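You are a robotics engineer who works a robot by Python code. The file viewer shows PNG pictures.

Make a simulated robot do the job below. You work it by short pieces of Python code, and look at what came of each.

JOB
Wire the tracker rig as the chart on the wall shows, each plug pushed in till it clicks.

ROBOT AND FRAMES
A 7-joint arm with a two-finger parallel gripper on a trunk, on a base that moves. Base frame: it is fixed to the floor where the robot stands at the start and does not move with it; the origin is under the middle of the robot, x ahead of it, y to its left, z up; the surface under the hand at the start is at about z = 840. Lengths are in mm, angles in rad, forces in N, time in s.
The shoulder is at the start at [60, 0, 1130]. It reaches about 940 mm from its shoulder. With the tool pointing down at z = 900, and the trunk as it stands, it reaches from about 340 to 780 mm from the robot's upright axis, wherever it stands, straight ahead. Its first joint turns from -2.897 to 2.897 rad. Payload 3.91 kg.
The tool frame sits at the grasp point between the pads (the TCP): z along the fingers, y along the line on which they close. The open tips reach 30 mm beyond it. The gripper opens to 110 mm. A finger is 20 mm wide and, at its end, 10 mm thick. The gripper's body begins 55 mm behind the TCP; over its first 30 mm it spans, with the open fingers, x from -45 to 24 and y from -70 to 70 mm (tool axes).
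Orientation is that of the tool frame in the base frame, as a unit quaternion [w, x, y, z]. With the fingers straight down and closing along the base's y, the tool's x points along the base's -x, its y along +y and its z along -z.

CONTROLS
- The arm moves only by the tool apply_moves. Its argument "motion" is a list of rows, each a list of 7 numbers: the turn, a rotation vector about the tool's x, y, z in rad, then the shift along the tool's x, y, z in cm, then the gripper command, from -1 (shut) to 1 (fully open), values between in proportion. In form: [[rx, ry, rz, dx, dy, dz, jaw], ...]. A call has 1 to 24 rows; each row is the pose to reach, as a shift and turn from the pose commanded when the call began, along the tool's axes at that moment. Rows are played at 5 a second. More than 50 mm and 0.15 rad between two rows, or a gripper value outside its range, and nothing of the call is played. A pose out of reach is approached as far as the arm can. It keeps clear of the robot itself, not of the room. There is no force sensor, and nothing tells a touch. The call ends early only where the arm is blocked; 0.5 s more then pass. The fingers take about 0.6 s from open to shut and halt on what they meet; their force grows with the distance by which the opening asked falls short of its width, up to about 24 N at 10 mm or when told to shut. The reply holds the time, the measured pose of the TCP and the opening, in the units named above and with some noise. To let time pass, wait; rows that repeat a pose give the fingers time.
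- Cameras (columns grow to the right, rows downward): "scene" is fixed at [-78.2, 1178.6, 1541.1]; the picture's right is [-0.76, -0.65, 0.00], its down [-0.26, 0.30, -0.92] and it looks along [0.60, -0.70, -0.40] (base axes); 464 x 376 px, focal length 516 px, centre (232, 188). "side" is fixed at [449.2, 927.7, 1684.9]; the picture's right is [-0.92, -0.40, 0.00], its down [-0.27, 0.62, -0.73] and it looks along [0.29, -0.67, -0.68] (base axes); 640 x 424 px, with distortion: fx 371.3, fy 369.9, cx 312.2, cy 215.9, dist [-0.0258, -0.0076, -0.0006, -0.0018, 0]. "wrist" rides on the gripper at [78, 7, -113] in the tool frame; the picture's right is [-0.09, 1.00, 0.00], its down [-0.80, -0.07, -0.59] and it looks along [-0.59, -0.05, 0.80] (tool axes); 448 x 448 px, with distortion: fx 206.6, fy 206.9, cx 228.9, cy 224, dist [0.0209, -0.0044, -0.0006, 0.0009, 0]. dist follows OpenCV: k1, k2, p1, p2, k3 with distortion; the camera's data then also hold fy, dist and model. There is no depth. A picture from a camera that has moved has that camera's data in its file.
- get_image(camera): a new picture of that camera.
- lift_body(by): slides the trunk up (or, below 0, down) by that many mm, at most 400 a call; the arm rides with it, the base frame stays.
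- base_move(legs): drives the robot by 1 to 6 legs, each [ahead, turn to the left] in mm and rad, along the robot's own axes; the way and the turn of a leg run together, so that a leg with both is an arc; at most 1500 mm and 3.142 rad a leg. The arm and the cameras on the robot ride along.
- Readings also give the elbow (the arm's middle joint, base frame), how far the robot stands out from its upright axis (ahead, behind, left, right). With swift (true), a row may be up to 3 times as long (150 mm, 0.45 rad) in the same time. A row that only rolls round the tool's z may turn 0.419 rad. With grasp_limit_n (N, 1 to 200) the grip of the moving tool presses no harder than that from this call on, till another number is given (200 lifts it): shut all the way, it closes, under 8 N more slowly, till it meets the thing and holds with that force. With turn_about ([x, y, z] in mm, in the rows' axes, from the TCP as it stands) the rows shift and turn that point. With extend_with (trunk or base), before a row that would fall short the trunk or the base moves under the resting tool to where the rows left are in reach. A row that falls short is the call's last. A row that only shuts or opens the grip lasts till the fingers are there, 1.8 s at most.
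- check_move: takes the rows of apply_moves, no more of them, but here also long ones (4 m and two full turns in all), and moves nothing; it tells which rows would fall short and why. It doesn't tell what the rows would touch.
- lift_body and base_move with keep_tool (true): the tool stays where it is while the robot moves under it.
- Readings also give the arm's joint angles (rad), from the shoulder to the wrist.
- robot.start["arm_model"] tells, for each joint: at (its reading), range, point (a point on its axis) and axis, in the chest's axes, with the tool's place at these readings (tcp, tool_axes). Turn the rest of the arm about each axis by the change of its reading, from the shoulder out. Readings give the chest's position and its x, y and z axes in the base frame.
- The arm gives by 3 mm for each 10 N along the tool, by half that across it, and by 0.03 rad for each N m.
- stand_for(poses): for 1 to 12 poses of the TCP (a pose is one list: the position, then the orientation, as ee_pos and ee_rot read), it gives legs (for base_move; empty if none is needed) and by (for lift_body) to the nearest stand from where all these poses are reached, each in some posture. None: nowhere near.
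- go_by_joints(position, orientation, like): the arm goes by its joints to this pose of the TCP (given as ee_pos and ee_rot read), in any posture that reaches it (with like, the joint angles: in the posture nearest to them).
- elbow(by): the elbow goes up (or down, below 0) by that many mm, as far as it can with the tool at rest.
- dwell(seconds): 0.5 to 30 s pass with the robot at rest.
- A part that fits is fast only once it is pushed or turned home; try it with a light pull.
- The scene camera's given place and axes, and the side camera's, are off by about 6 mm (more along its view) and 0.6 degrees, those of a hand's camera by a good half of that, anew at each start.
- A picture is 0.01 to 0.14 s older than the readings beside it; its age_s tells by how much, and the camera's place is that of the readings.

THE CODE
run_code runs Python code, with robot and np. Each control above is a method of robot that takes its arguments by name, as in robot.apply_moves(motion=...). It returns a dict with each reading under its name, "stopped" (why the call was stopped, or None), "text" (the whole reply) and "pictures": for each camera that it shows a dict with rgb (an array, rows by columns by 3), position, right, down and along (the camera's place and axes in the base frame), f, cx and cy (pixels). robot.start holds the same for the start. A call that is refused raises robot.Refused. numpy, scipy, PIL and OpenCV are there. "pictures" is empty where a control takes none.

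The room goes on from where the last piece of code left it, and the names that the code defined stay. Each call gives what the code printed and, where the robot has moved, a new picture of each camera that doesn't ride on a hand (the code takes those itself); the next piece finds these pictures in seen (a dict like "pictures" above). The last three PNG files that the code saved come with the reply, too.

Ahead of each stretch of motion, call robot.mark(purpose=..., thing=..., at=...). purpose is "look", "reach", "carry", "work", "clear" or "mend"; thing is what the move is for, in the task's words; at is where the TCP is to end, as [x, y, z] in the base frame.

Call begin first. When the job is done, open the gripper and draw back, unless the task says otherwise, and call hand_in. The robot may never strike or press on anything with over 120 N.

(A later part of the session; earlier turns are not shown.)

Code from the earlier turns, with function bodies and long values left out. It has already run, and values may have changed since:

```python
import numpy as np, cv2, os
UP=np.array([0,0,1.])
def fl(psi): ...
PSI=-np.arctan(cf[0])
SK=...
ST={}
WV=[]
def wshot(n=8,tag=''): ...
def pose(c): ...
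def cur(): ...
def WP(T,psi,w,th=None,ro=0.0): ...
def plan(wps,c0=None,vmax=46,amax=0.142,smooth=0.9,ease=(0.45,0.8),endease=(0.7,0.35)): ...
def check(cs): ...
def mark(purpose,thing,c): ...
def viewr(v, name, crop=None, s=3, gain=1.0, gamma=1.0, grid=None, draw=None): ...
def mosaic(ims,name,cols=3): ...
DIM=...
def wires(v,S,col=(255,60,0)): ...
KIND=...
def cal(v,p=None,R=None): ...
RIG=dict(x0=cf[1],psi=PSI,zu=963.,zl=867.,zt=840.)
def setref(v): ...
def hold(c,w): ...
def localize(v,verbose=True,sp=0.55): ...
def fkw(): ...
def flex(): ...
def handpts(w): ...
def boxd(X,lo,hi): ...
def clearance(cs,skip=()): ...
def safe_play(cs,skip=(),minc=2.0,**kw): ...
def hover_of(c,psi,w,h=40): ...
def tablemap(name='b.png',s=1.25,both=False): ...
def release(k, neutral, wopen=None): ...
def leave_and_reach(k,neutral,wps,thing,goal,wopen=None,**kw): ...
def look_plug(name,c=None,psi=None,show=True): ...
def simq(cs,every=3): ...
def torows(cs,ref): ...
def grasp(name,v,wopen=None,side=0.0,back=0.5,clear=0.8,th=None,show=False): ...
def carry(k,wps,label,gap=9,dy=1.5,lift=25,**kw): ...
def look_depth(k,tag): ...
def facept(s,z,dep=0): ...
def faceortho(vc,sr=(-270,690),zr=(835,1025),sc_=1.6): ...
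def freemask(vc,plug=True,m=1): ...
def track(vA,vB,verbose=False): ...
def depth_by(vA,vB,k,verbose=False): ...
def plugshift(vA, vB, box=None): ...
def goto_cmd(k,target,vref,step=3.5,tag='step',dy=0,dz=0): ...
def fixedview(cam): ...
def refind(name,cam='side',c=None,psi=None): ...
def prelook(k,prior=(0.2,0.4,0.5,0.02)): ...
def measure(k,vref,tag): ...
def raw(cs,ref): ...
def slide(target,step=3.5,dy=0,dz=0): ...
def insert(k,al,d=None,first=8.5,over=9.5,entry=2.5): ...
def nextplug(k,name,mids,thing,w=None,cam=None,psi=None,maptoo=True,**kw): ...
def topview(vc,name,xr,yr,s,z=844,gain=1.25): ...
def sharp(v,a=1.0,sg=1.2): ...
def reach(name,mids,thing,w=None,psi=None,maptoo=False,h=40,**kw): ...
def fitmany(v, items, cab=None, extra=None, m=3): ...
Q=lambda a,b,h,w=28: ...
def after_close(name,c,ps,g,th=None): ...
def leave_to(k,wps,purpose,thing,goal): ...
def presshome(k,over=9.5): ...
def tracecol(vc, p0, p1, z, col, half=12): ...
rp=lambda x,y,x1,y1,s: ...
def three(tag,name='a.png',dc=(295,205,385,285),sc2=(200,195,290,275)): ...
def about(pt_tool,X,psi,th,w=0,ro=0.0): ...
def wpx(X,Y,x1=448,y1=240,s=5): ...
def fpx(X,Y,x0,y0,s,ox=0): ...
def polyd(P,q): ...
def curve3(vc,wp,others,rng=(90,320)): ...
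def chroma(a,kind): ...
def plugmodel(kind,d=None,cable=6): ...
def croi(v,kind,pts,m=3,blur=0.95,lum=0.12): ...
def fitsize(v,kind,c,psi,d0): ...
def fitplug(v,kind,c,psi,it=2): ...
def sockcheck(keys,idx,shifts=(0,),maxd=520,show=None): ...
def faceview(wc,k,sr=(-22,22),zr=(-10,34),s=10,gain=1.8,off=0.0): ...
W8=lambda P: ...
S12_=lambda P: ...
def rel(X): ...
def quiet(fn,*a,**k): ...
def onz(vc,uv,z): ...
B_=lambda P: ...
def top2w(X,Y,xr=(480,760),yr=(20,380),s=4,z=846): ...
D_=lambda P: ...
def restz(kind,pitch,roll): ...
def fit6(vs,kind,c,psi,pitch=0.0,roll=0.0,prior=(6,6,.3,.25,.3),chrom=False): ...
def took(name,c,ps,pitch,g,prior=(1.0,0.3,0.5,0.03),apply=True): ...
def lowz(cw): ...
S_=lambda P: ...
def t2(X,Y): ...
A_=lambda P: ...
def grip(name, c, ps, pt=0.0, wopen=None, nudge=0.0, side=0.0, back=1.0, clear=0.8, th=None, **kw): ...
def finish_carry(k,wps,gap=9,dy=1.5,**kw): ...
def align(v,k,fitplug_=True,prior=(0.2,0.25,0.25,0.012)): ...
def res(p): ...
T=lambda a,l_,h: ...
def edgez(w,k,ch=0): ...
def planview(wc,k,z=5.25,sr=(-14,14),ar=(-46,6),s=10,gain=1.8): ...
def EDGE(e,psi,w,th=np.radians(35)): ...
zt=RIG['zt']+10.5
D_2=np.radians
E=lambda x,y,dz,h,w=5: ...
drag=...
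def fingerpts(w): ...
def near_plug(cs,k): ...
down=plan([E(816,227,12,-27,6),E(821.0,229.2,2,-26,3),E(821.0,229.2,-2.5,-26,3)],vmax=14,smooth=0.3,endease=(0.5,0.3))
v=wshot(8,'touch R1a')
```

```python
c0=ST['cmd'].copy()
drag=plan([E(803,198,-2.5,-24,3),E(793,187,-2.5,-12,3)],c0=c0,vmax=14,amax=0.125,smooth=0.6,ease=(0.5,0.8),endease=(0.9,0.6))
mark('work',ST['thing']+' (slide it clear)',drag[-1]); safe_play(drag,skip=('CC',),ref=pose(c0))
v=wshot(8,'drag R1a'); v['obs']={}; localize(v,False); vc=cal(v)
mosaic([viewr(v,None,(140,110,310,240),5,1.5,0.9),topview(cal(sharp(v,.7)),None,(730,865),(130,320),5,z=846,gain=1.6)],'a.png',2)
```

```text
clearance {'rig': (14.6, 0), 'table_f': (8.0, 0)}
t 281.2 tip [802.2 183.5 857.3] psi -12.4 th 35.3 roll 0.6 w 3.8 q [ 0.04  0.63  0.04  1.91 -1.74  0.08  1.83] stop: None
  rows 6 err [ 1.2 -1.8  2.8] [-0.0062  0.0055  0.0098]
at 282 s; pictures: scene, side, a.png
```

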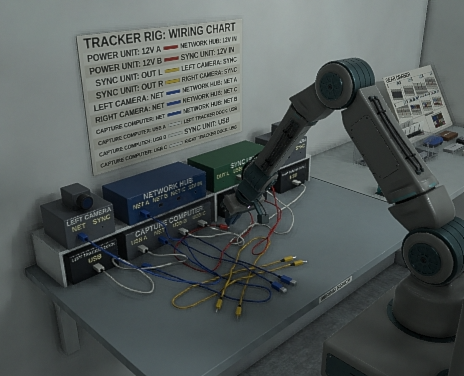

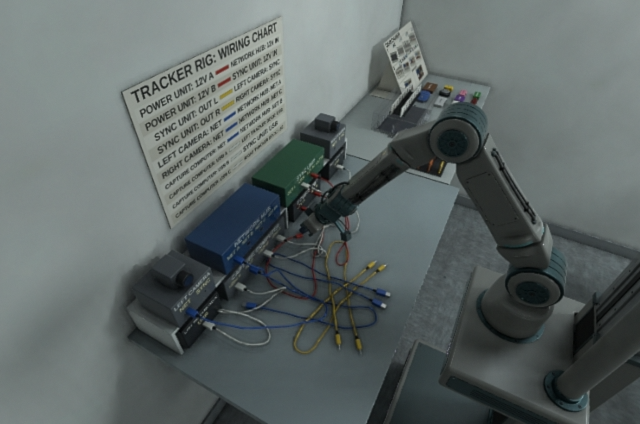

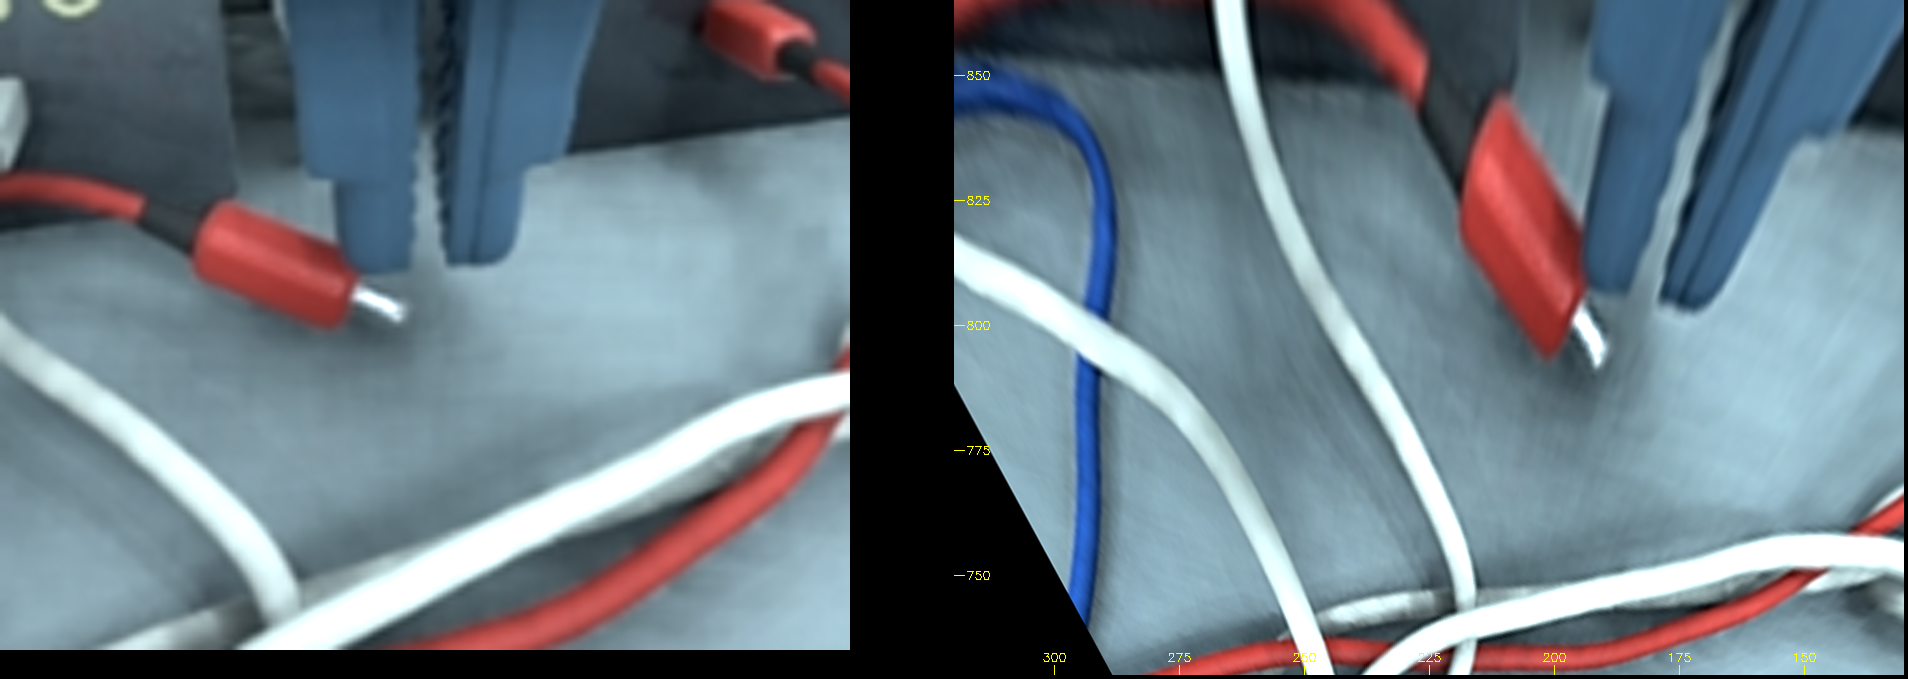

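```python
c0=ST['cmd'].copy()
cs=[E(793.5,187,3,-12,3),E(796,190,12,-10,8),E(803,198,19,-6,14),E(807,203,20,-4,16)]
mark('mend',ST['thing'],cs[-1]); safe_play(cs,ref=pose(c0))
v=wshot(10,'over R1a'); v['obs']={}; localize(v,False); vc=cal(v)
c,ps,pt,ro,M=fit6([vc],'R',np.array([803,207,846.]),D_2(-115),chrom=True)
mosaic([viewr(v,None,(140,110,310,240),5,1.5,0.9,draw=wires(vc,M)),topview(cal(sharp(v,.7)),None,(730,865),(130,320),5,z=846,gain=1.6)],'a.png',2)
```

```text
clearance {'table_f': (13.5, 0)}
t 282.8 tip [815.  202.7 877.2] psi -4.4 th 35.2 roll 0.2 w 16.1 q [ 0.29  0.64  0.36  1.87 -1.32  0.18  1.19] stop: None
  rows 4 err [-0.1  0.2  0.1] [-0.0068  0.0028  0.0033]
[804.8 206.4 847.4] psi/pitch/roll [-115.8   -4.     9.5] e 4.2 [0.19 0.1  0.01 0.01 0.03]
at 283 s; pictures: scene, side, a.png
```

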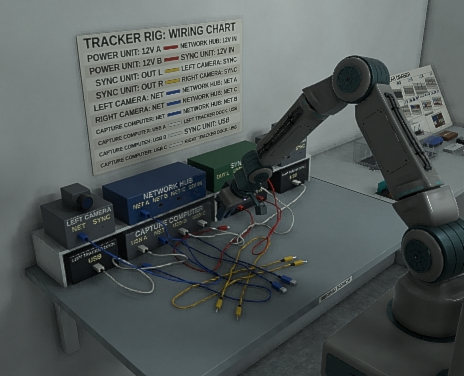

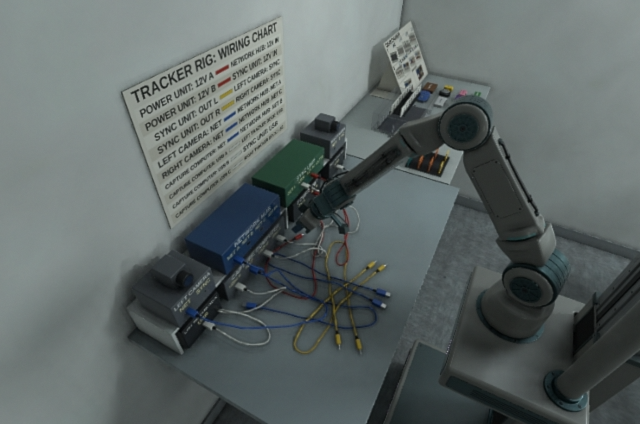

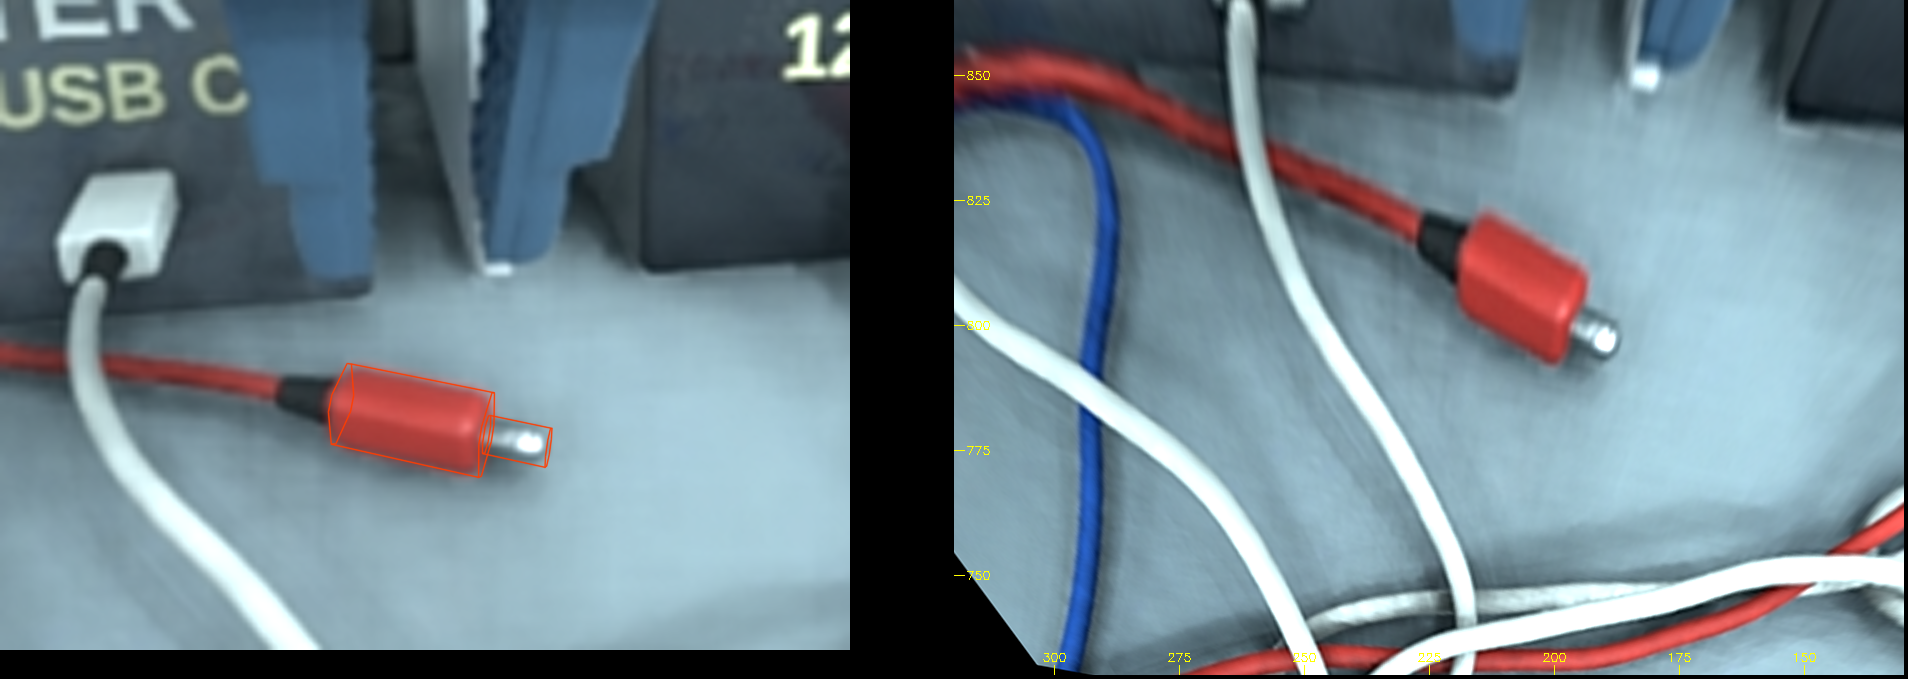

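```python
setref(WV[-1]); c=np.array([804.8,206.4,846.05]); h=D_2(-52); fh,lh=fl(h); t40=D_2(40)
EE=lambda a,s,z,w,hh=h:EDGE(np.r_[c[:2],RIG['zt']+z]+a*fh+s*lh,hh,w,th=t40)
g=EE(1.5,-3.6,0.9,41)
cs=plan([EE(-2,-6,27,41,D_2(-45)),EE(2.5,-3.6,13,41),g],vmax=22,smooth=0.4,endease=(0.5,0.25))
print(near_plug(cs,'CC'))
mark('reach',ST['thing'],g); safe_play(cs+[g],skip=('CC',))
v=wshot(10,'astride R1a'); v['obs']={}; localize(v,False); vc=cal(v)
mosaic([viewr(v,None,(150,130,300,250),6,1.5,0.9)],'a.png',2)
```

```text
[(28.2, 30.5), (27.3, 28.9), (26.1, 26.9), (24.9, 24.4), (23.5, 20.7), (20.8, 17.3), (11.6, 11.8), (10.4, 7.3), (10.2, 5.6)]
 clearance {'rig': (6.6, 8), 'table_f': (0.9, 9)}
t 285.0 tip [808.7 196.7 849.1] psi -51.8 th 40.0 roll 0.1 w 40.8 q [-0.15  0.75  0.06  1.74 -1.26  0.65  2.06] stop: None
  rows 10 err [ 1.1 -0.3  1. ] [0.0027 0.0003 0.0014]
at 285 s; pictures: scene, side, a.png
```

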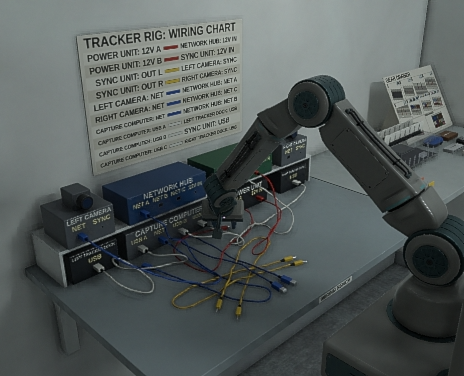

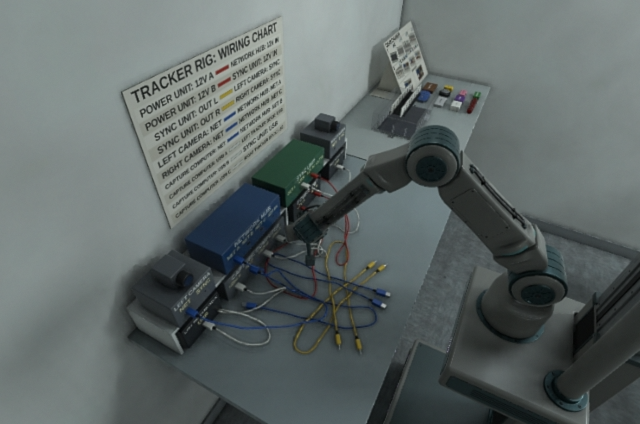

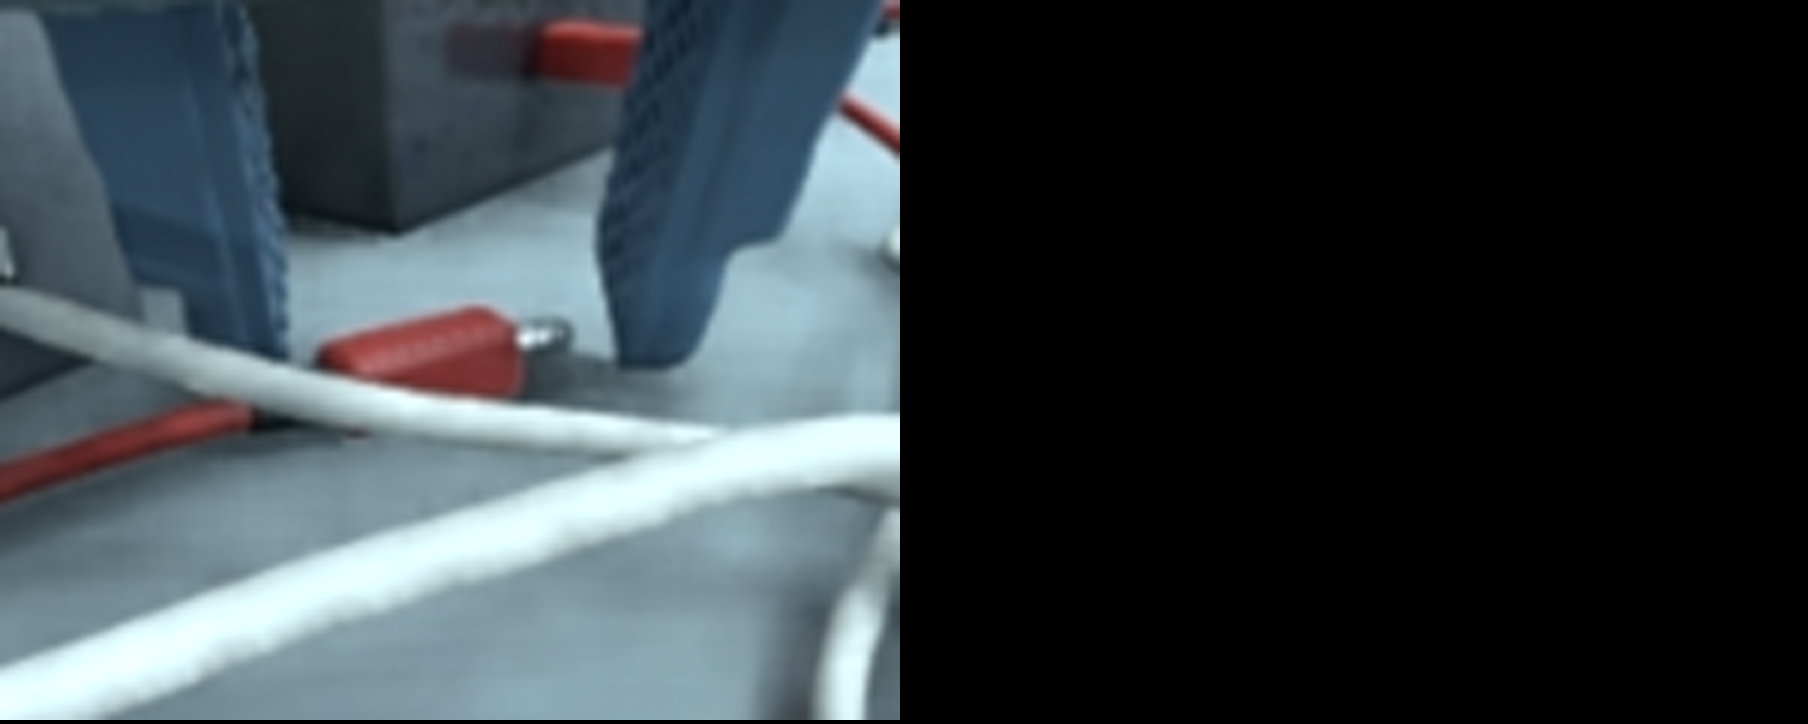

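```python
c0=ST['cmd'].copy(); g=c0.copy(); g[2]-=1.2
r=raw([g,hold(g,0)],pose(c0)); print(ST['w'],np.round(cur()-g,2))
v=wshot(10,'pinch R1a'); v['obs']={}; localize(v,False); vc=cal(v)
mosaic([viewr(v,None,(150,130,300,250),6,1.5,0.9)],'a.png',2)
```

```text
26.2 [  0.83   0.95   1.71   0.     0.    -0.   -41.  ]
at 286 s; pictures: scene, side, a.png
```

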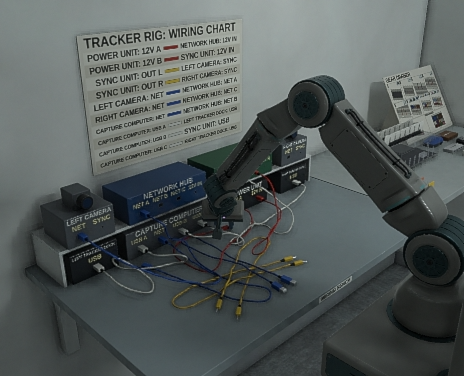

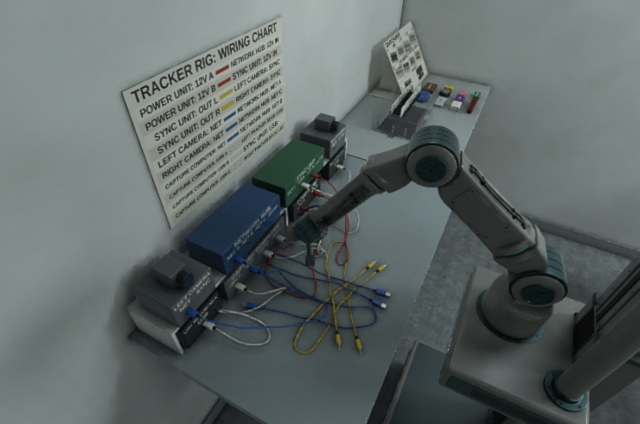

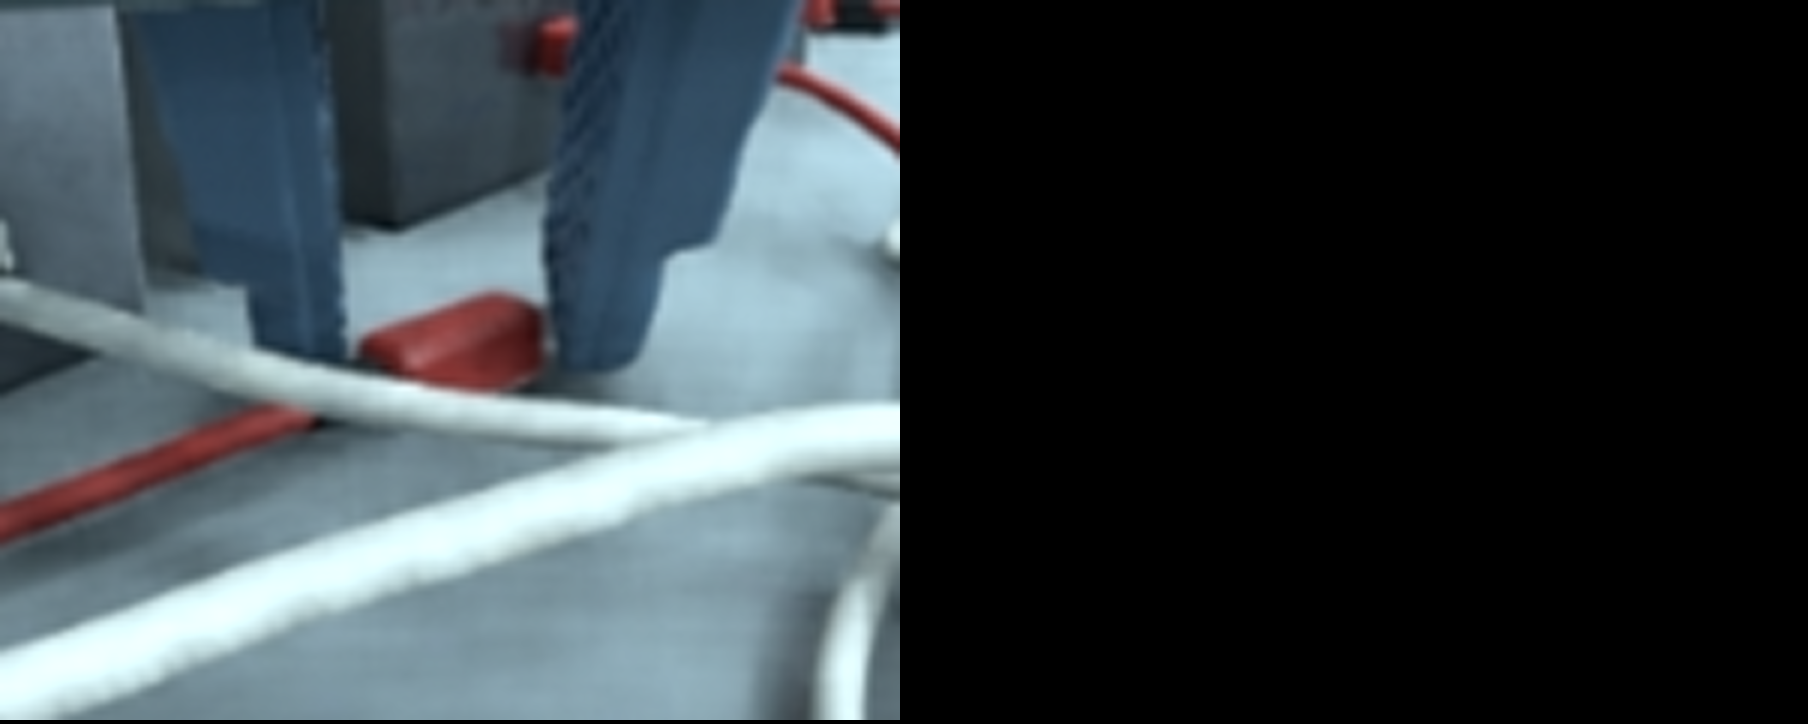

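```python
c0=ST['cmd'].copy(); zz=RIG['zt']
E4=lambda x,y,z,h,w=0:EDGE([x,y,zz+z],D_2(h),w,th=t40)
e0=c0[:3]-10*np.cos(t40)*fh-10*np.sin(t40)*UP; print(e0)
cs=plan([E4(797,192,3,-42),E4(789,181,3,-22),E4(786,177,2,-6),E4(786,177,0.3,-5)],c0=c0,vmax=16,smooth=0.6,ease=(0.5,0.8),endease=(0.7,0.4))
mark('carry',ST['thing']+' (turn it for a square grip)',cs[-1]); safe_play(cs,ref=pose(c0))
v=wshot(10,'turned R1a'); v['obs']={}; localize(v,False); vc=cal(v)
mosaic([viewr(v,None,(110,90,300,250),4.5,1.5,0.9),topview(cal(sharp(v,.7)),None,(720,865),(120,320),5,z=846,gain=1.6)],'a.png',2)
```

```text
[802.8866535  203.00160256 840.50505958]
 clearance {'rig': (12.2, 0), 'table_f': (0.3, 7)}
t 287.8 tip [793.2 177.3 847.7] psi -4.9 th 40.0 roll -0.2 w 26.2 q [ 0.37  0.66  0.38  2.   -2.52  0.24  2.33] stop: None
  rows 8 err [-0.4  0.9  0.2] [ 0.0011  0.0006 -0.0027]
at 288 s; pictures: scene, side
```

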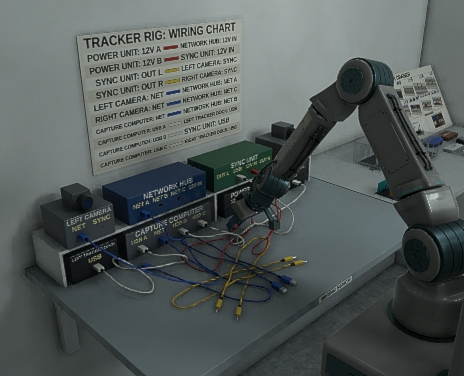

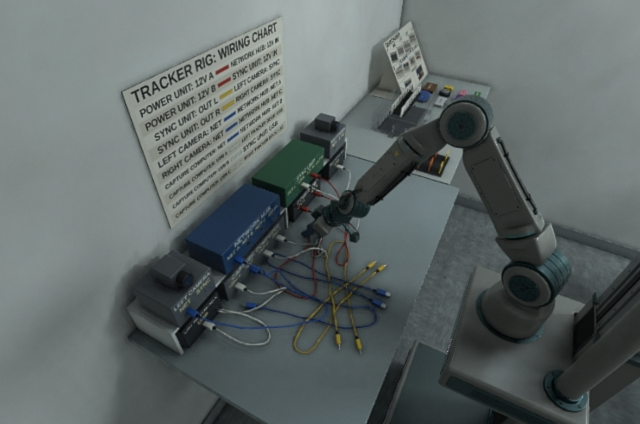

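```python
mosaic([viewr(v,None,(110,90,300,250),4.5,1.5,0.9),topview(cal(sharp(v,.7)),None,(720,865),(120,320),4.5,z=846,gain=1.6)],'a.png',2)
```

```text
at 288 s; pictures: a.png
```

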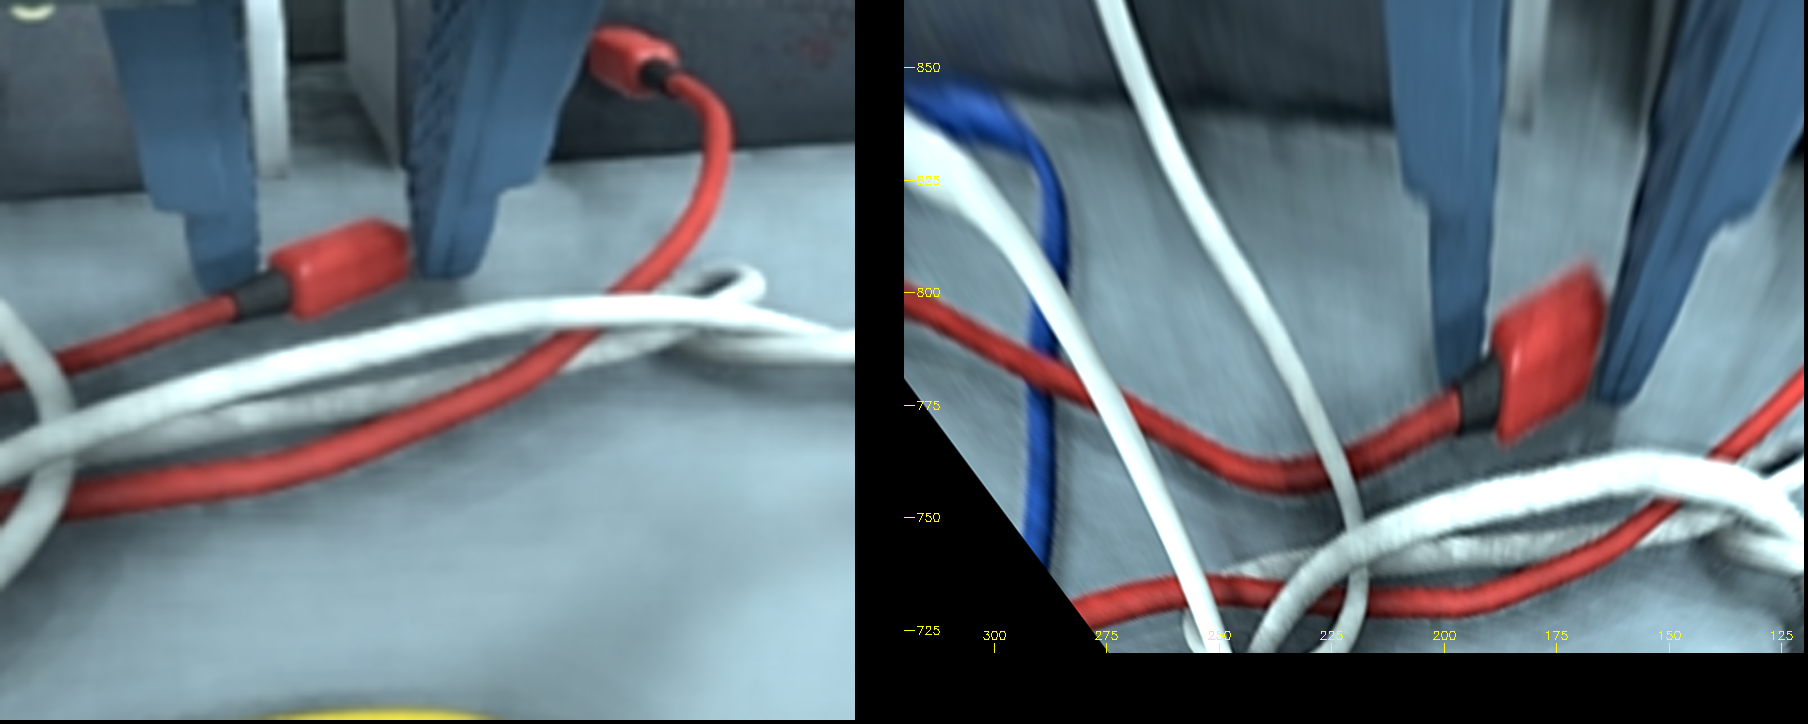

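```python
c0=ST['cmd'].copy(); o=hold(c0,35); up=o.copy(); up[2]+=16
hov=WP([781,187,RIG['zt']+6+26],D_2(-64),22,th=D_2(33))
cs=plan([up,hov],c0=o,smooth=0.5,ease=(0.4,0.8)); print(clearance(cs),check([o]+cs))
mark('reach',ST['thing'],WP([783,178,847],D_2(-64),22)); safe_play([o]+cs,ref=pose(c0))
v=wshot(12,'hover R1a'); v['obs']={}; localize(v,False); vc=cal(v)
c,ps,pt,ro,M=fit6([vc],'R',np.array([782,178,846.]),D_2(-66),chrom=True)
mosaic([viewr(v,None,(150,110,300,250),5,1.5,0.9,draw=wires(vc,M)),topview(cal(sharp(v,.7)),None,(720,865),(110,290),4.5,z=846,gain=1.6)],'a.png',2)
```

```text
{'rig': (14.2, 9), 'table_f': (12.9, 0)} every row is in reach
 clearance {'rig': (14.2, 10), 'table_f': (0.3, 0)}
t 290.8 tip [780.2 187.7 872.4] psi -63.5 th 33.1 roll -0.0 w 34.9 q [-0.2   0.69 -0.05  1.7  -0.84  0.71  1.84] stop: None
  rows 11 err [-0.8  0.7 -0.4] [ 0.0092  0.0017 -0.0006]
[772.9 198.  853.4] psi/pitch/roll [-51.1  44.3  19.4] e 7.9 [0.18 0.36 0.03 0.06 0.11]
at 292 s; pictures: scene, side, a.png
```

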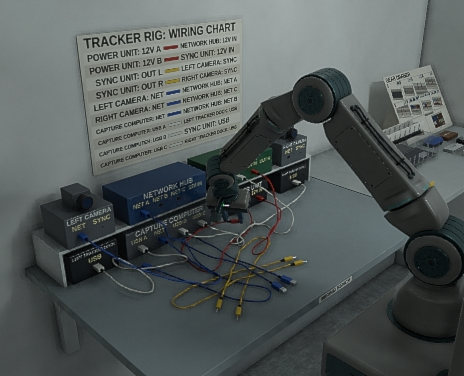

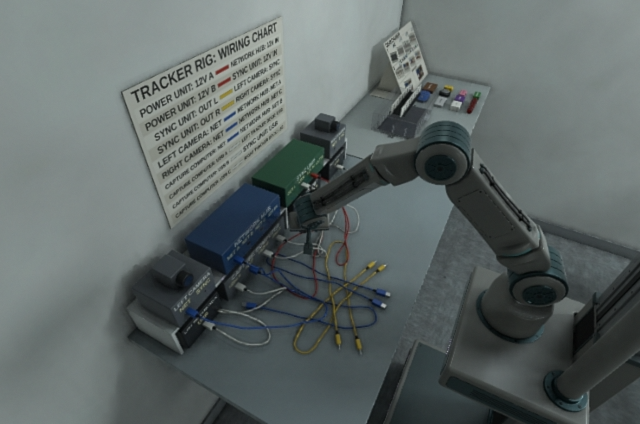

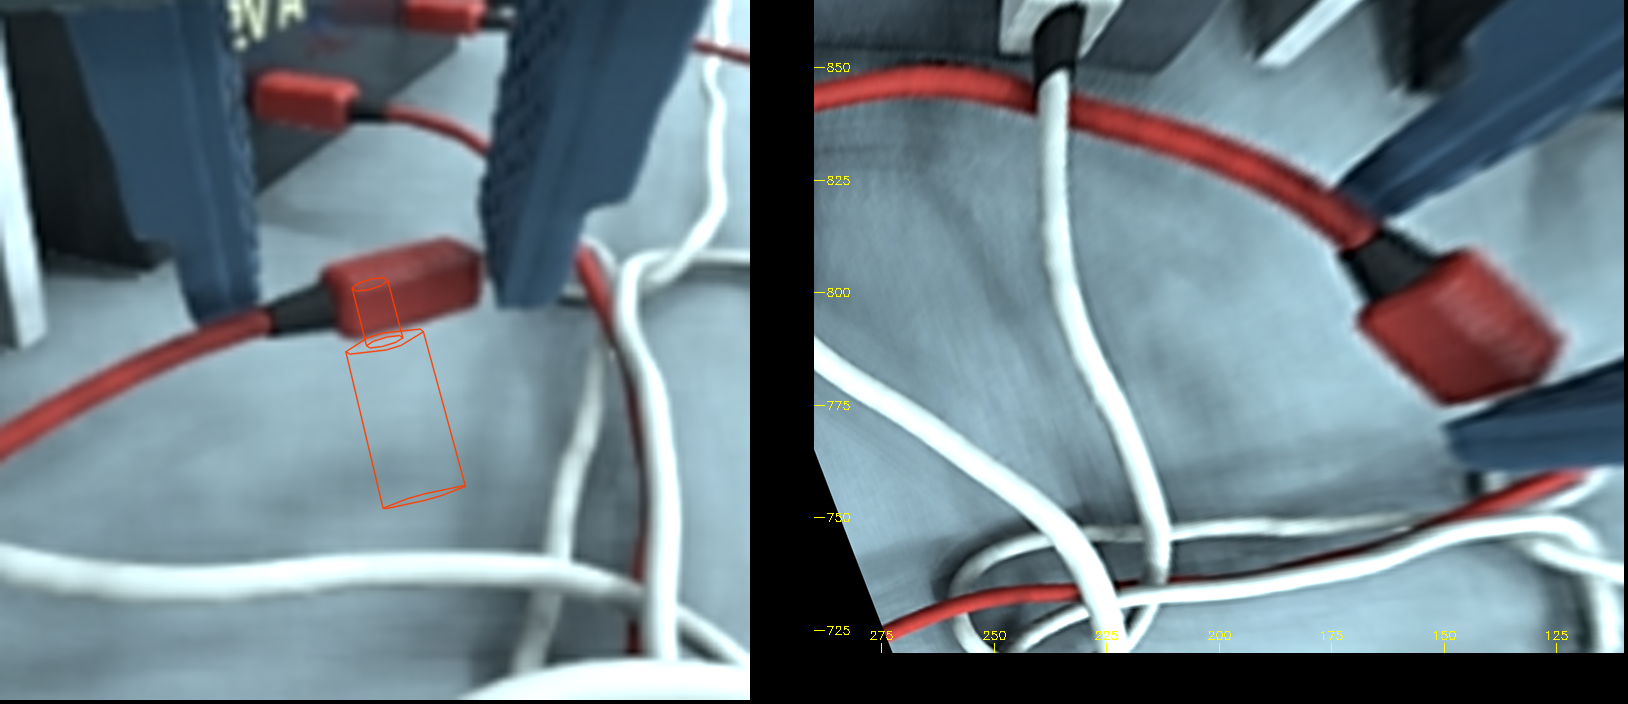

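```python
c0=ST['cmd'].copy()
cs=plan([E4(783,178,10,-25,22),E4(781,172,3,5,22),E4(781,172,0.3,6,22)],c0=c0,vmax=20,smooth=0.6,ease=(0.5,0.8),endease=(0.7,0.4))
print(simq(cs) if 0 else '',check(cs))
mark('mend',ST['thing'],cs[-1]); safe_play(cs+[hold(cs[-1],54)],ref=pose(c0))
v=wshot(10,'laid R1a'); v['obs']={}; localize(v,False); vc=cal(v)
mosaic([viewr(v,None,(110,90,300,250),4.5,1.5,0.9),topview(cal(sharp(v,.7)),None,(720,865),(120,320),4.5,z=846,gain=1.6)],'a.png',2)
```

```text
every row is in reach
 clearance {'rig': (16.8, 0), 'table_f': (0.3, 11)}
t 299.4 tip [788.5 172.5 847.8] psi 6.5 th 40.0 roll -0.0 w 54.3 q [ 0.56  0.71  0.54  1.99 -2.74  0.15  2.28] stop: None
  rows 12 err [-0.1 -0.3  0.3] [ 0.008  -0.0008 -0.0005]
at 299 s; pictures: scene, side, a.png
```

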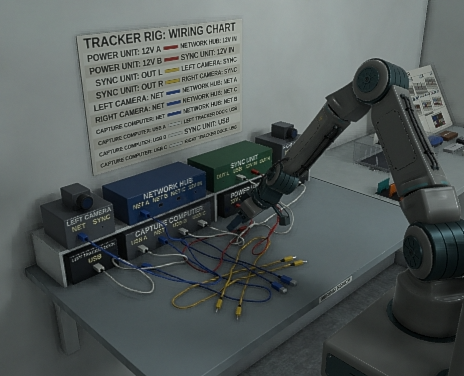

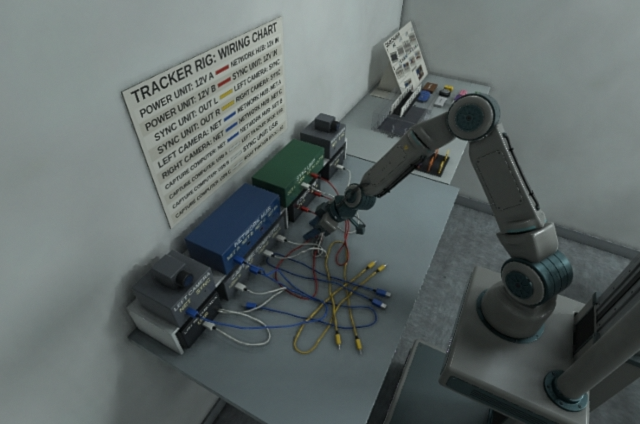

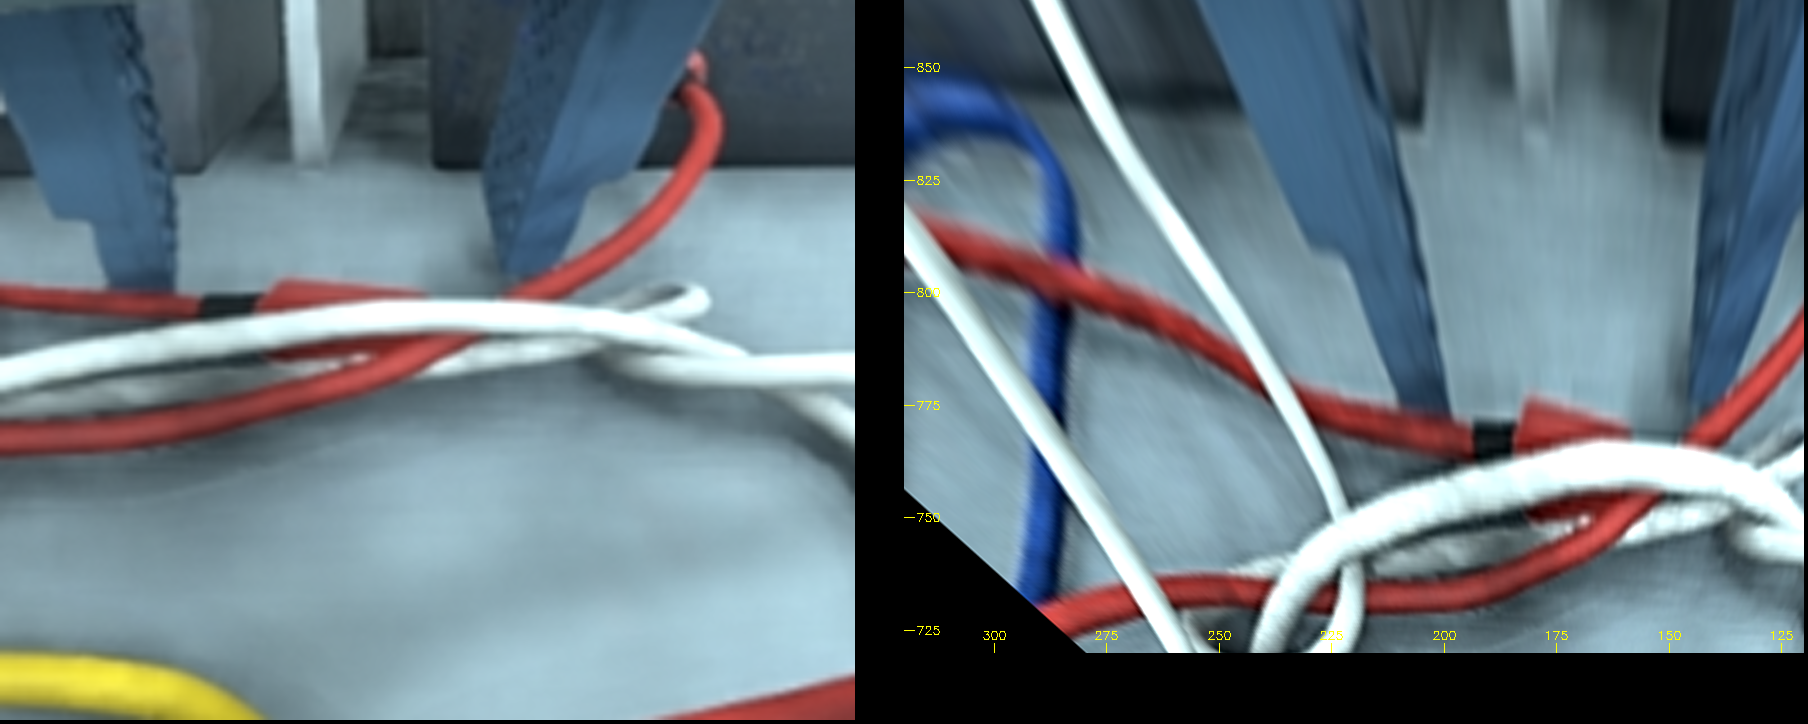

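```python
c0=ST['cmd'].copy()
hov=WP([771,182,RIG['zt']+6+36],D_2(-88),21,th=D_2(30))
cs=plan([E4(788,172,12,4,54),WP([785,178,RIG['zt']+44],D_2(-20),40,th=D_2(30)),hov],c0=c0,smooth=0.5,ease=(0.4,0.8)); print(len(cs),clearance(cs),check(cs))
mark('reach',ST['thing'],WP([768,172,847],D_2(-90),22)); safe_play(cs,ref=pose(c0))
v=wshot(12,'hover R1a'); v['obs']={}; localize(v,False); vc=cal(v)
c,ps,pt,ro,M=fit6([vc],'R',np.array([766,171,846.]),D_2(-100),chrom=True)
mosaic([viewr(v,None,(150,110,300,250),5,1.5,0.9,draw=wires(vc,M)),topview(cal(sharp(v,.7)),None,(720,865),(110,290),4.5,z=846,gain=1.6)],'a.png',2)
```

```text
14 {'rig': (10.5, 13), 'table_f': (9.1, 0)} would fall short: row 9, 10, 11, 12, 13, 14 (row 9: joint 7 at its end (1 is at the shoulder); short by 2.0 mm and 0.175 rad; another posture of the arm reaches the last pose; with extend_with the robot looks for a place from which the rows are in reach)
 clearance {'rig': (10.5, 13), 'table_f': (9.1, 0)}
CHECK: would fall short: row 9, 10, 11, 12, 13, 14 (row 9: joint 7 at its end (1 is at the shoulder); short by 2.0 mm and 0.175 rad; another posture of the arm reaches the last pose; with extend_with the robot looks for a place from which the rows are in reach)
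Traceback (most recent call last):
  File "code190", line 4, in <module>
    mark('reach',ST['thing'],WP([768,172,847],D_2(-90),22)); safe_play(cs,ref=pose(c0))
                                                             ~~~~~~~~~^^^^^^^^^^^^^^^^^
  File "code26", line 31, in safe_play
    return play(cs,**kw)
  File "code10", line 46, in play
    if 'every row is in reach' not in t: print('CHECK:',t); raise RuntimeError('not in reach')
                                                            ^^^^^^^^^^^^^^^^^^^^^^^^^^^^^^^^^^
RuntimeError: not in reach
at 299 s; pictures: scene, side
```

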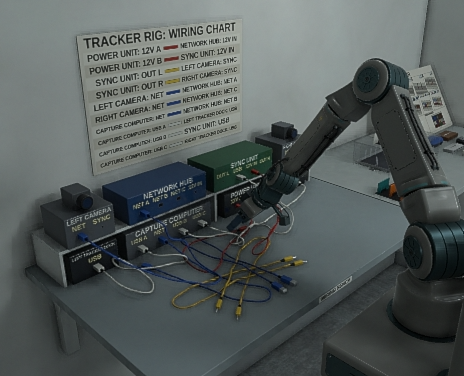

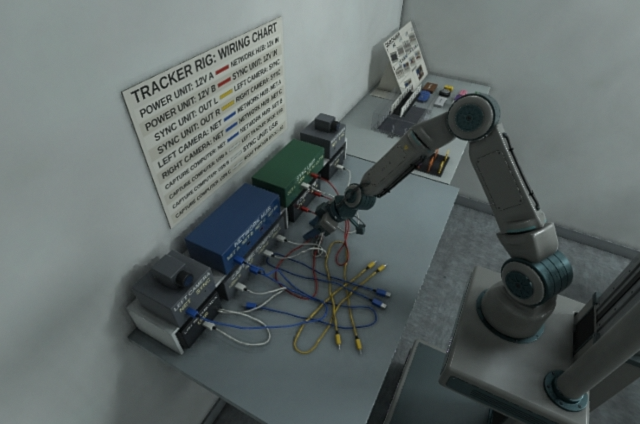

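```python
c0=ST['cmd'].copy()
cs=plan([E4(788,172,12,0,54),WP([790,178,RIG['zt']+42],D_2(-25),42,th=D_2(41)),WP([780,182,RIG['zt']+44],D_2(-55),30,th=D_2(38)),hov],c0=c0,smooth=0.5,ease=(0.4,0.8)); t=check(cs); print(len(cs),clearance(cs),t)
if 'every row' in t:
    mark('reach',ST['thing'],WP([768,172,847],D_2(-90),22)); safe_play(cs,ref=pose(c0))
    v=wshot(12,'hover R1a'); v['obs']={}; localize(v,False); vc=cal(v)
    c,ps,pt,ro,M=fit6([vc],'R',np.array([766,171,846.]),D_2(-100),chrom=True)
    mosaic([viewr(v,None,(150,110,300,250),5,1.5,0.9,draw=wires(vc,M)),topview(cal(sharp(v,.7)),None,(720,865),(110,290),4.5,z=846,gain=1.6)],'a.png',2)
```

```text
14 {'rig': (10.5, 13), 'table_f': (5.9, 0)} every row is in reach
 clearance {'rig': (10.5, 13), 'table_f': (5.9, 0)}
t 302.6 tip [771.7 182.2 883.6] psi -87.5 th 30.1 roll 0.3 w 21.2 q [ 0.    0.76  0.24  1.52 -0.81  1.07  2.1 ] stop: None
  rows 14 err [0.7 0.2 0.8] [0.0088 0.0018 0.0044]
[765.6 168.4 846.4] psi/pitch/roll [-120.7    1.     2.9] e 4.4 [0.14 0.32 0.01 0.01 0.06]
at 303 s; pictures: scene, side, a.png
```

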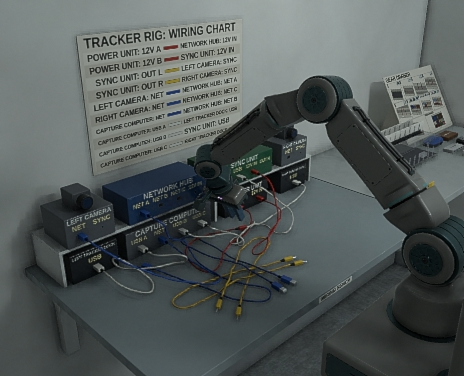

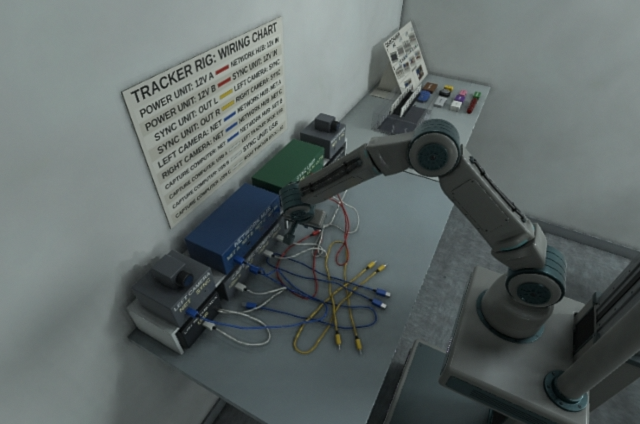

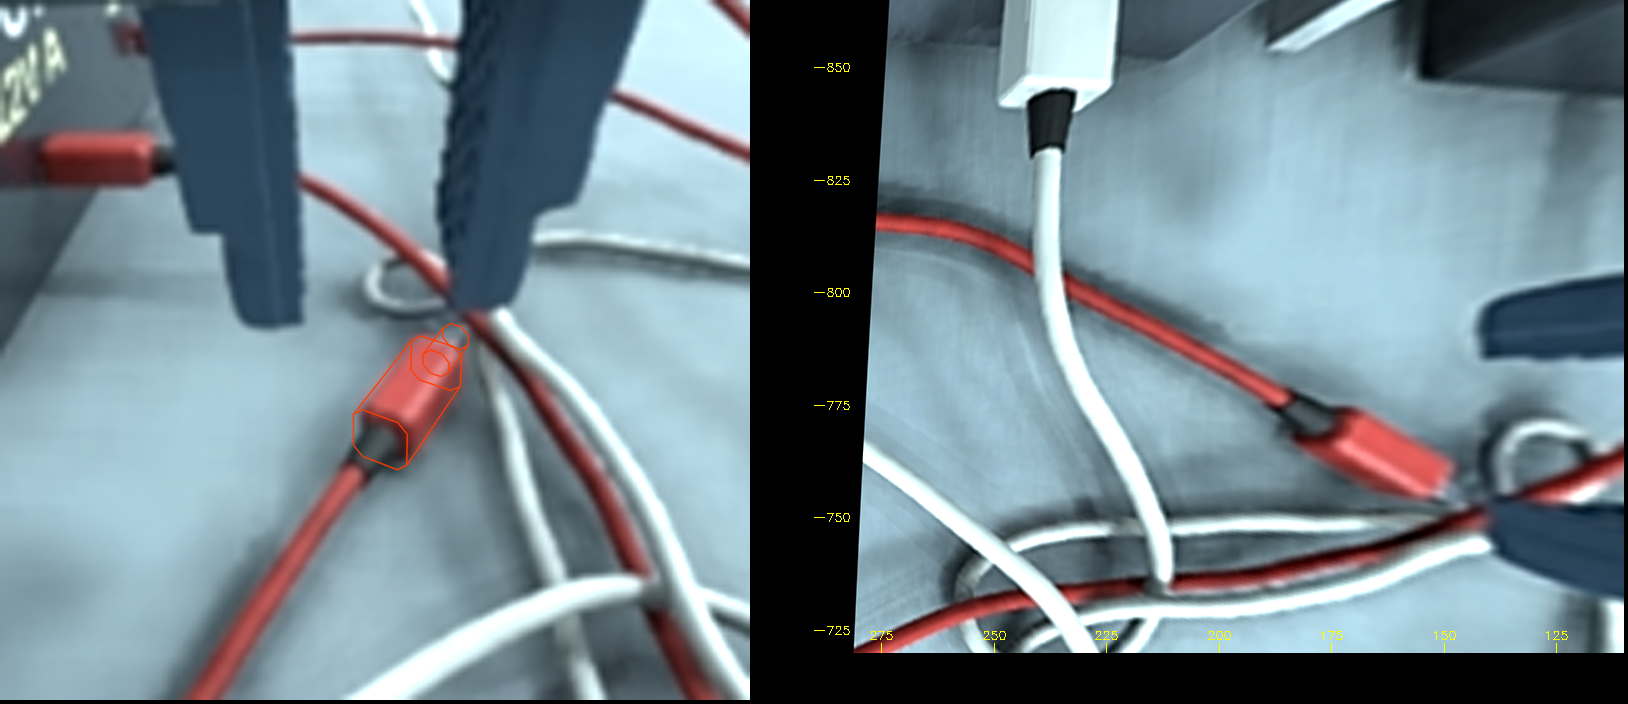

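```python
setref(WV[-1]); c=np.array([765.6,168.4,846.05]); h=D_2(-97); fh,lh=fl(h)
T=lambda a,s,z,w,hh=h:WP(np.r_[c[:2],RIG['zt']+5+z]+a*fh+s*lh,hh,w)
cs=plan([T(-12,4.8,16,20),T(-11,4.8,0.6,20)],vmax=24,smooth=0.4,endease=(0.5,0.25))+[T(-10,2.2,0.6,24),T(-5,2.0,0.6,24),T(-1,2.0,0.6,24)]
print(clearance(cs))
mark('reach',ST['thing'],cs[-1]); safe_play(cs); g=cs[-1]
v=wshot(12,'astride R1a'); v['obs']={}; localize(v,False); vc=cal(v)
c2,ps,pt,ro,M=fit6([vc],'R',c,D_2(-120),chrom=True)
mosaic([viewr(v,None,(160,130,290,250),6,1.5,0.9),viewr(v,None,(160,130,290,250),6,1.5,0.9,draw=wires(vc,M))],'a.png',2)
```

```text
{'rig': (4.2, 3), 'table_f': (0.6, 3)}
 clearance {'rig': (4.2, 3), 'table_f': (0.6, 3)}
t 304.4 tip [767.6 170.5 845.3] psi -97.3 th 29.8 roll -0.2 w 24.2 q [ 0.01  0.85  0.22  1.46 -0.78  1.1   2.22] stop: None
  rows 7 err [-0.1  1.4 -1.1] [-0.0045 -0.0032 -0.0029]
[766.1 169.9 846.2] psi/pitch/roll [-121.1    0.4    1.5] e 4.2 [0.2  0.31 0.01 0.01 0.05]
at 304 s; pictures: scene, side, a.png
```

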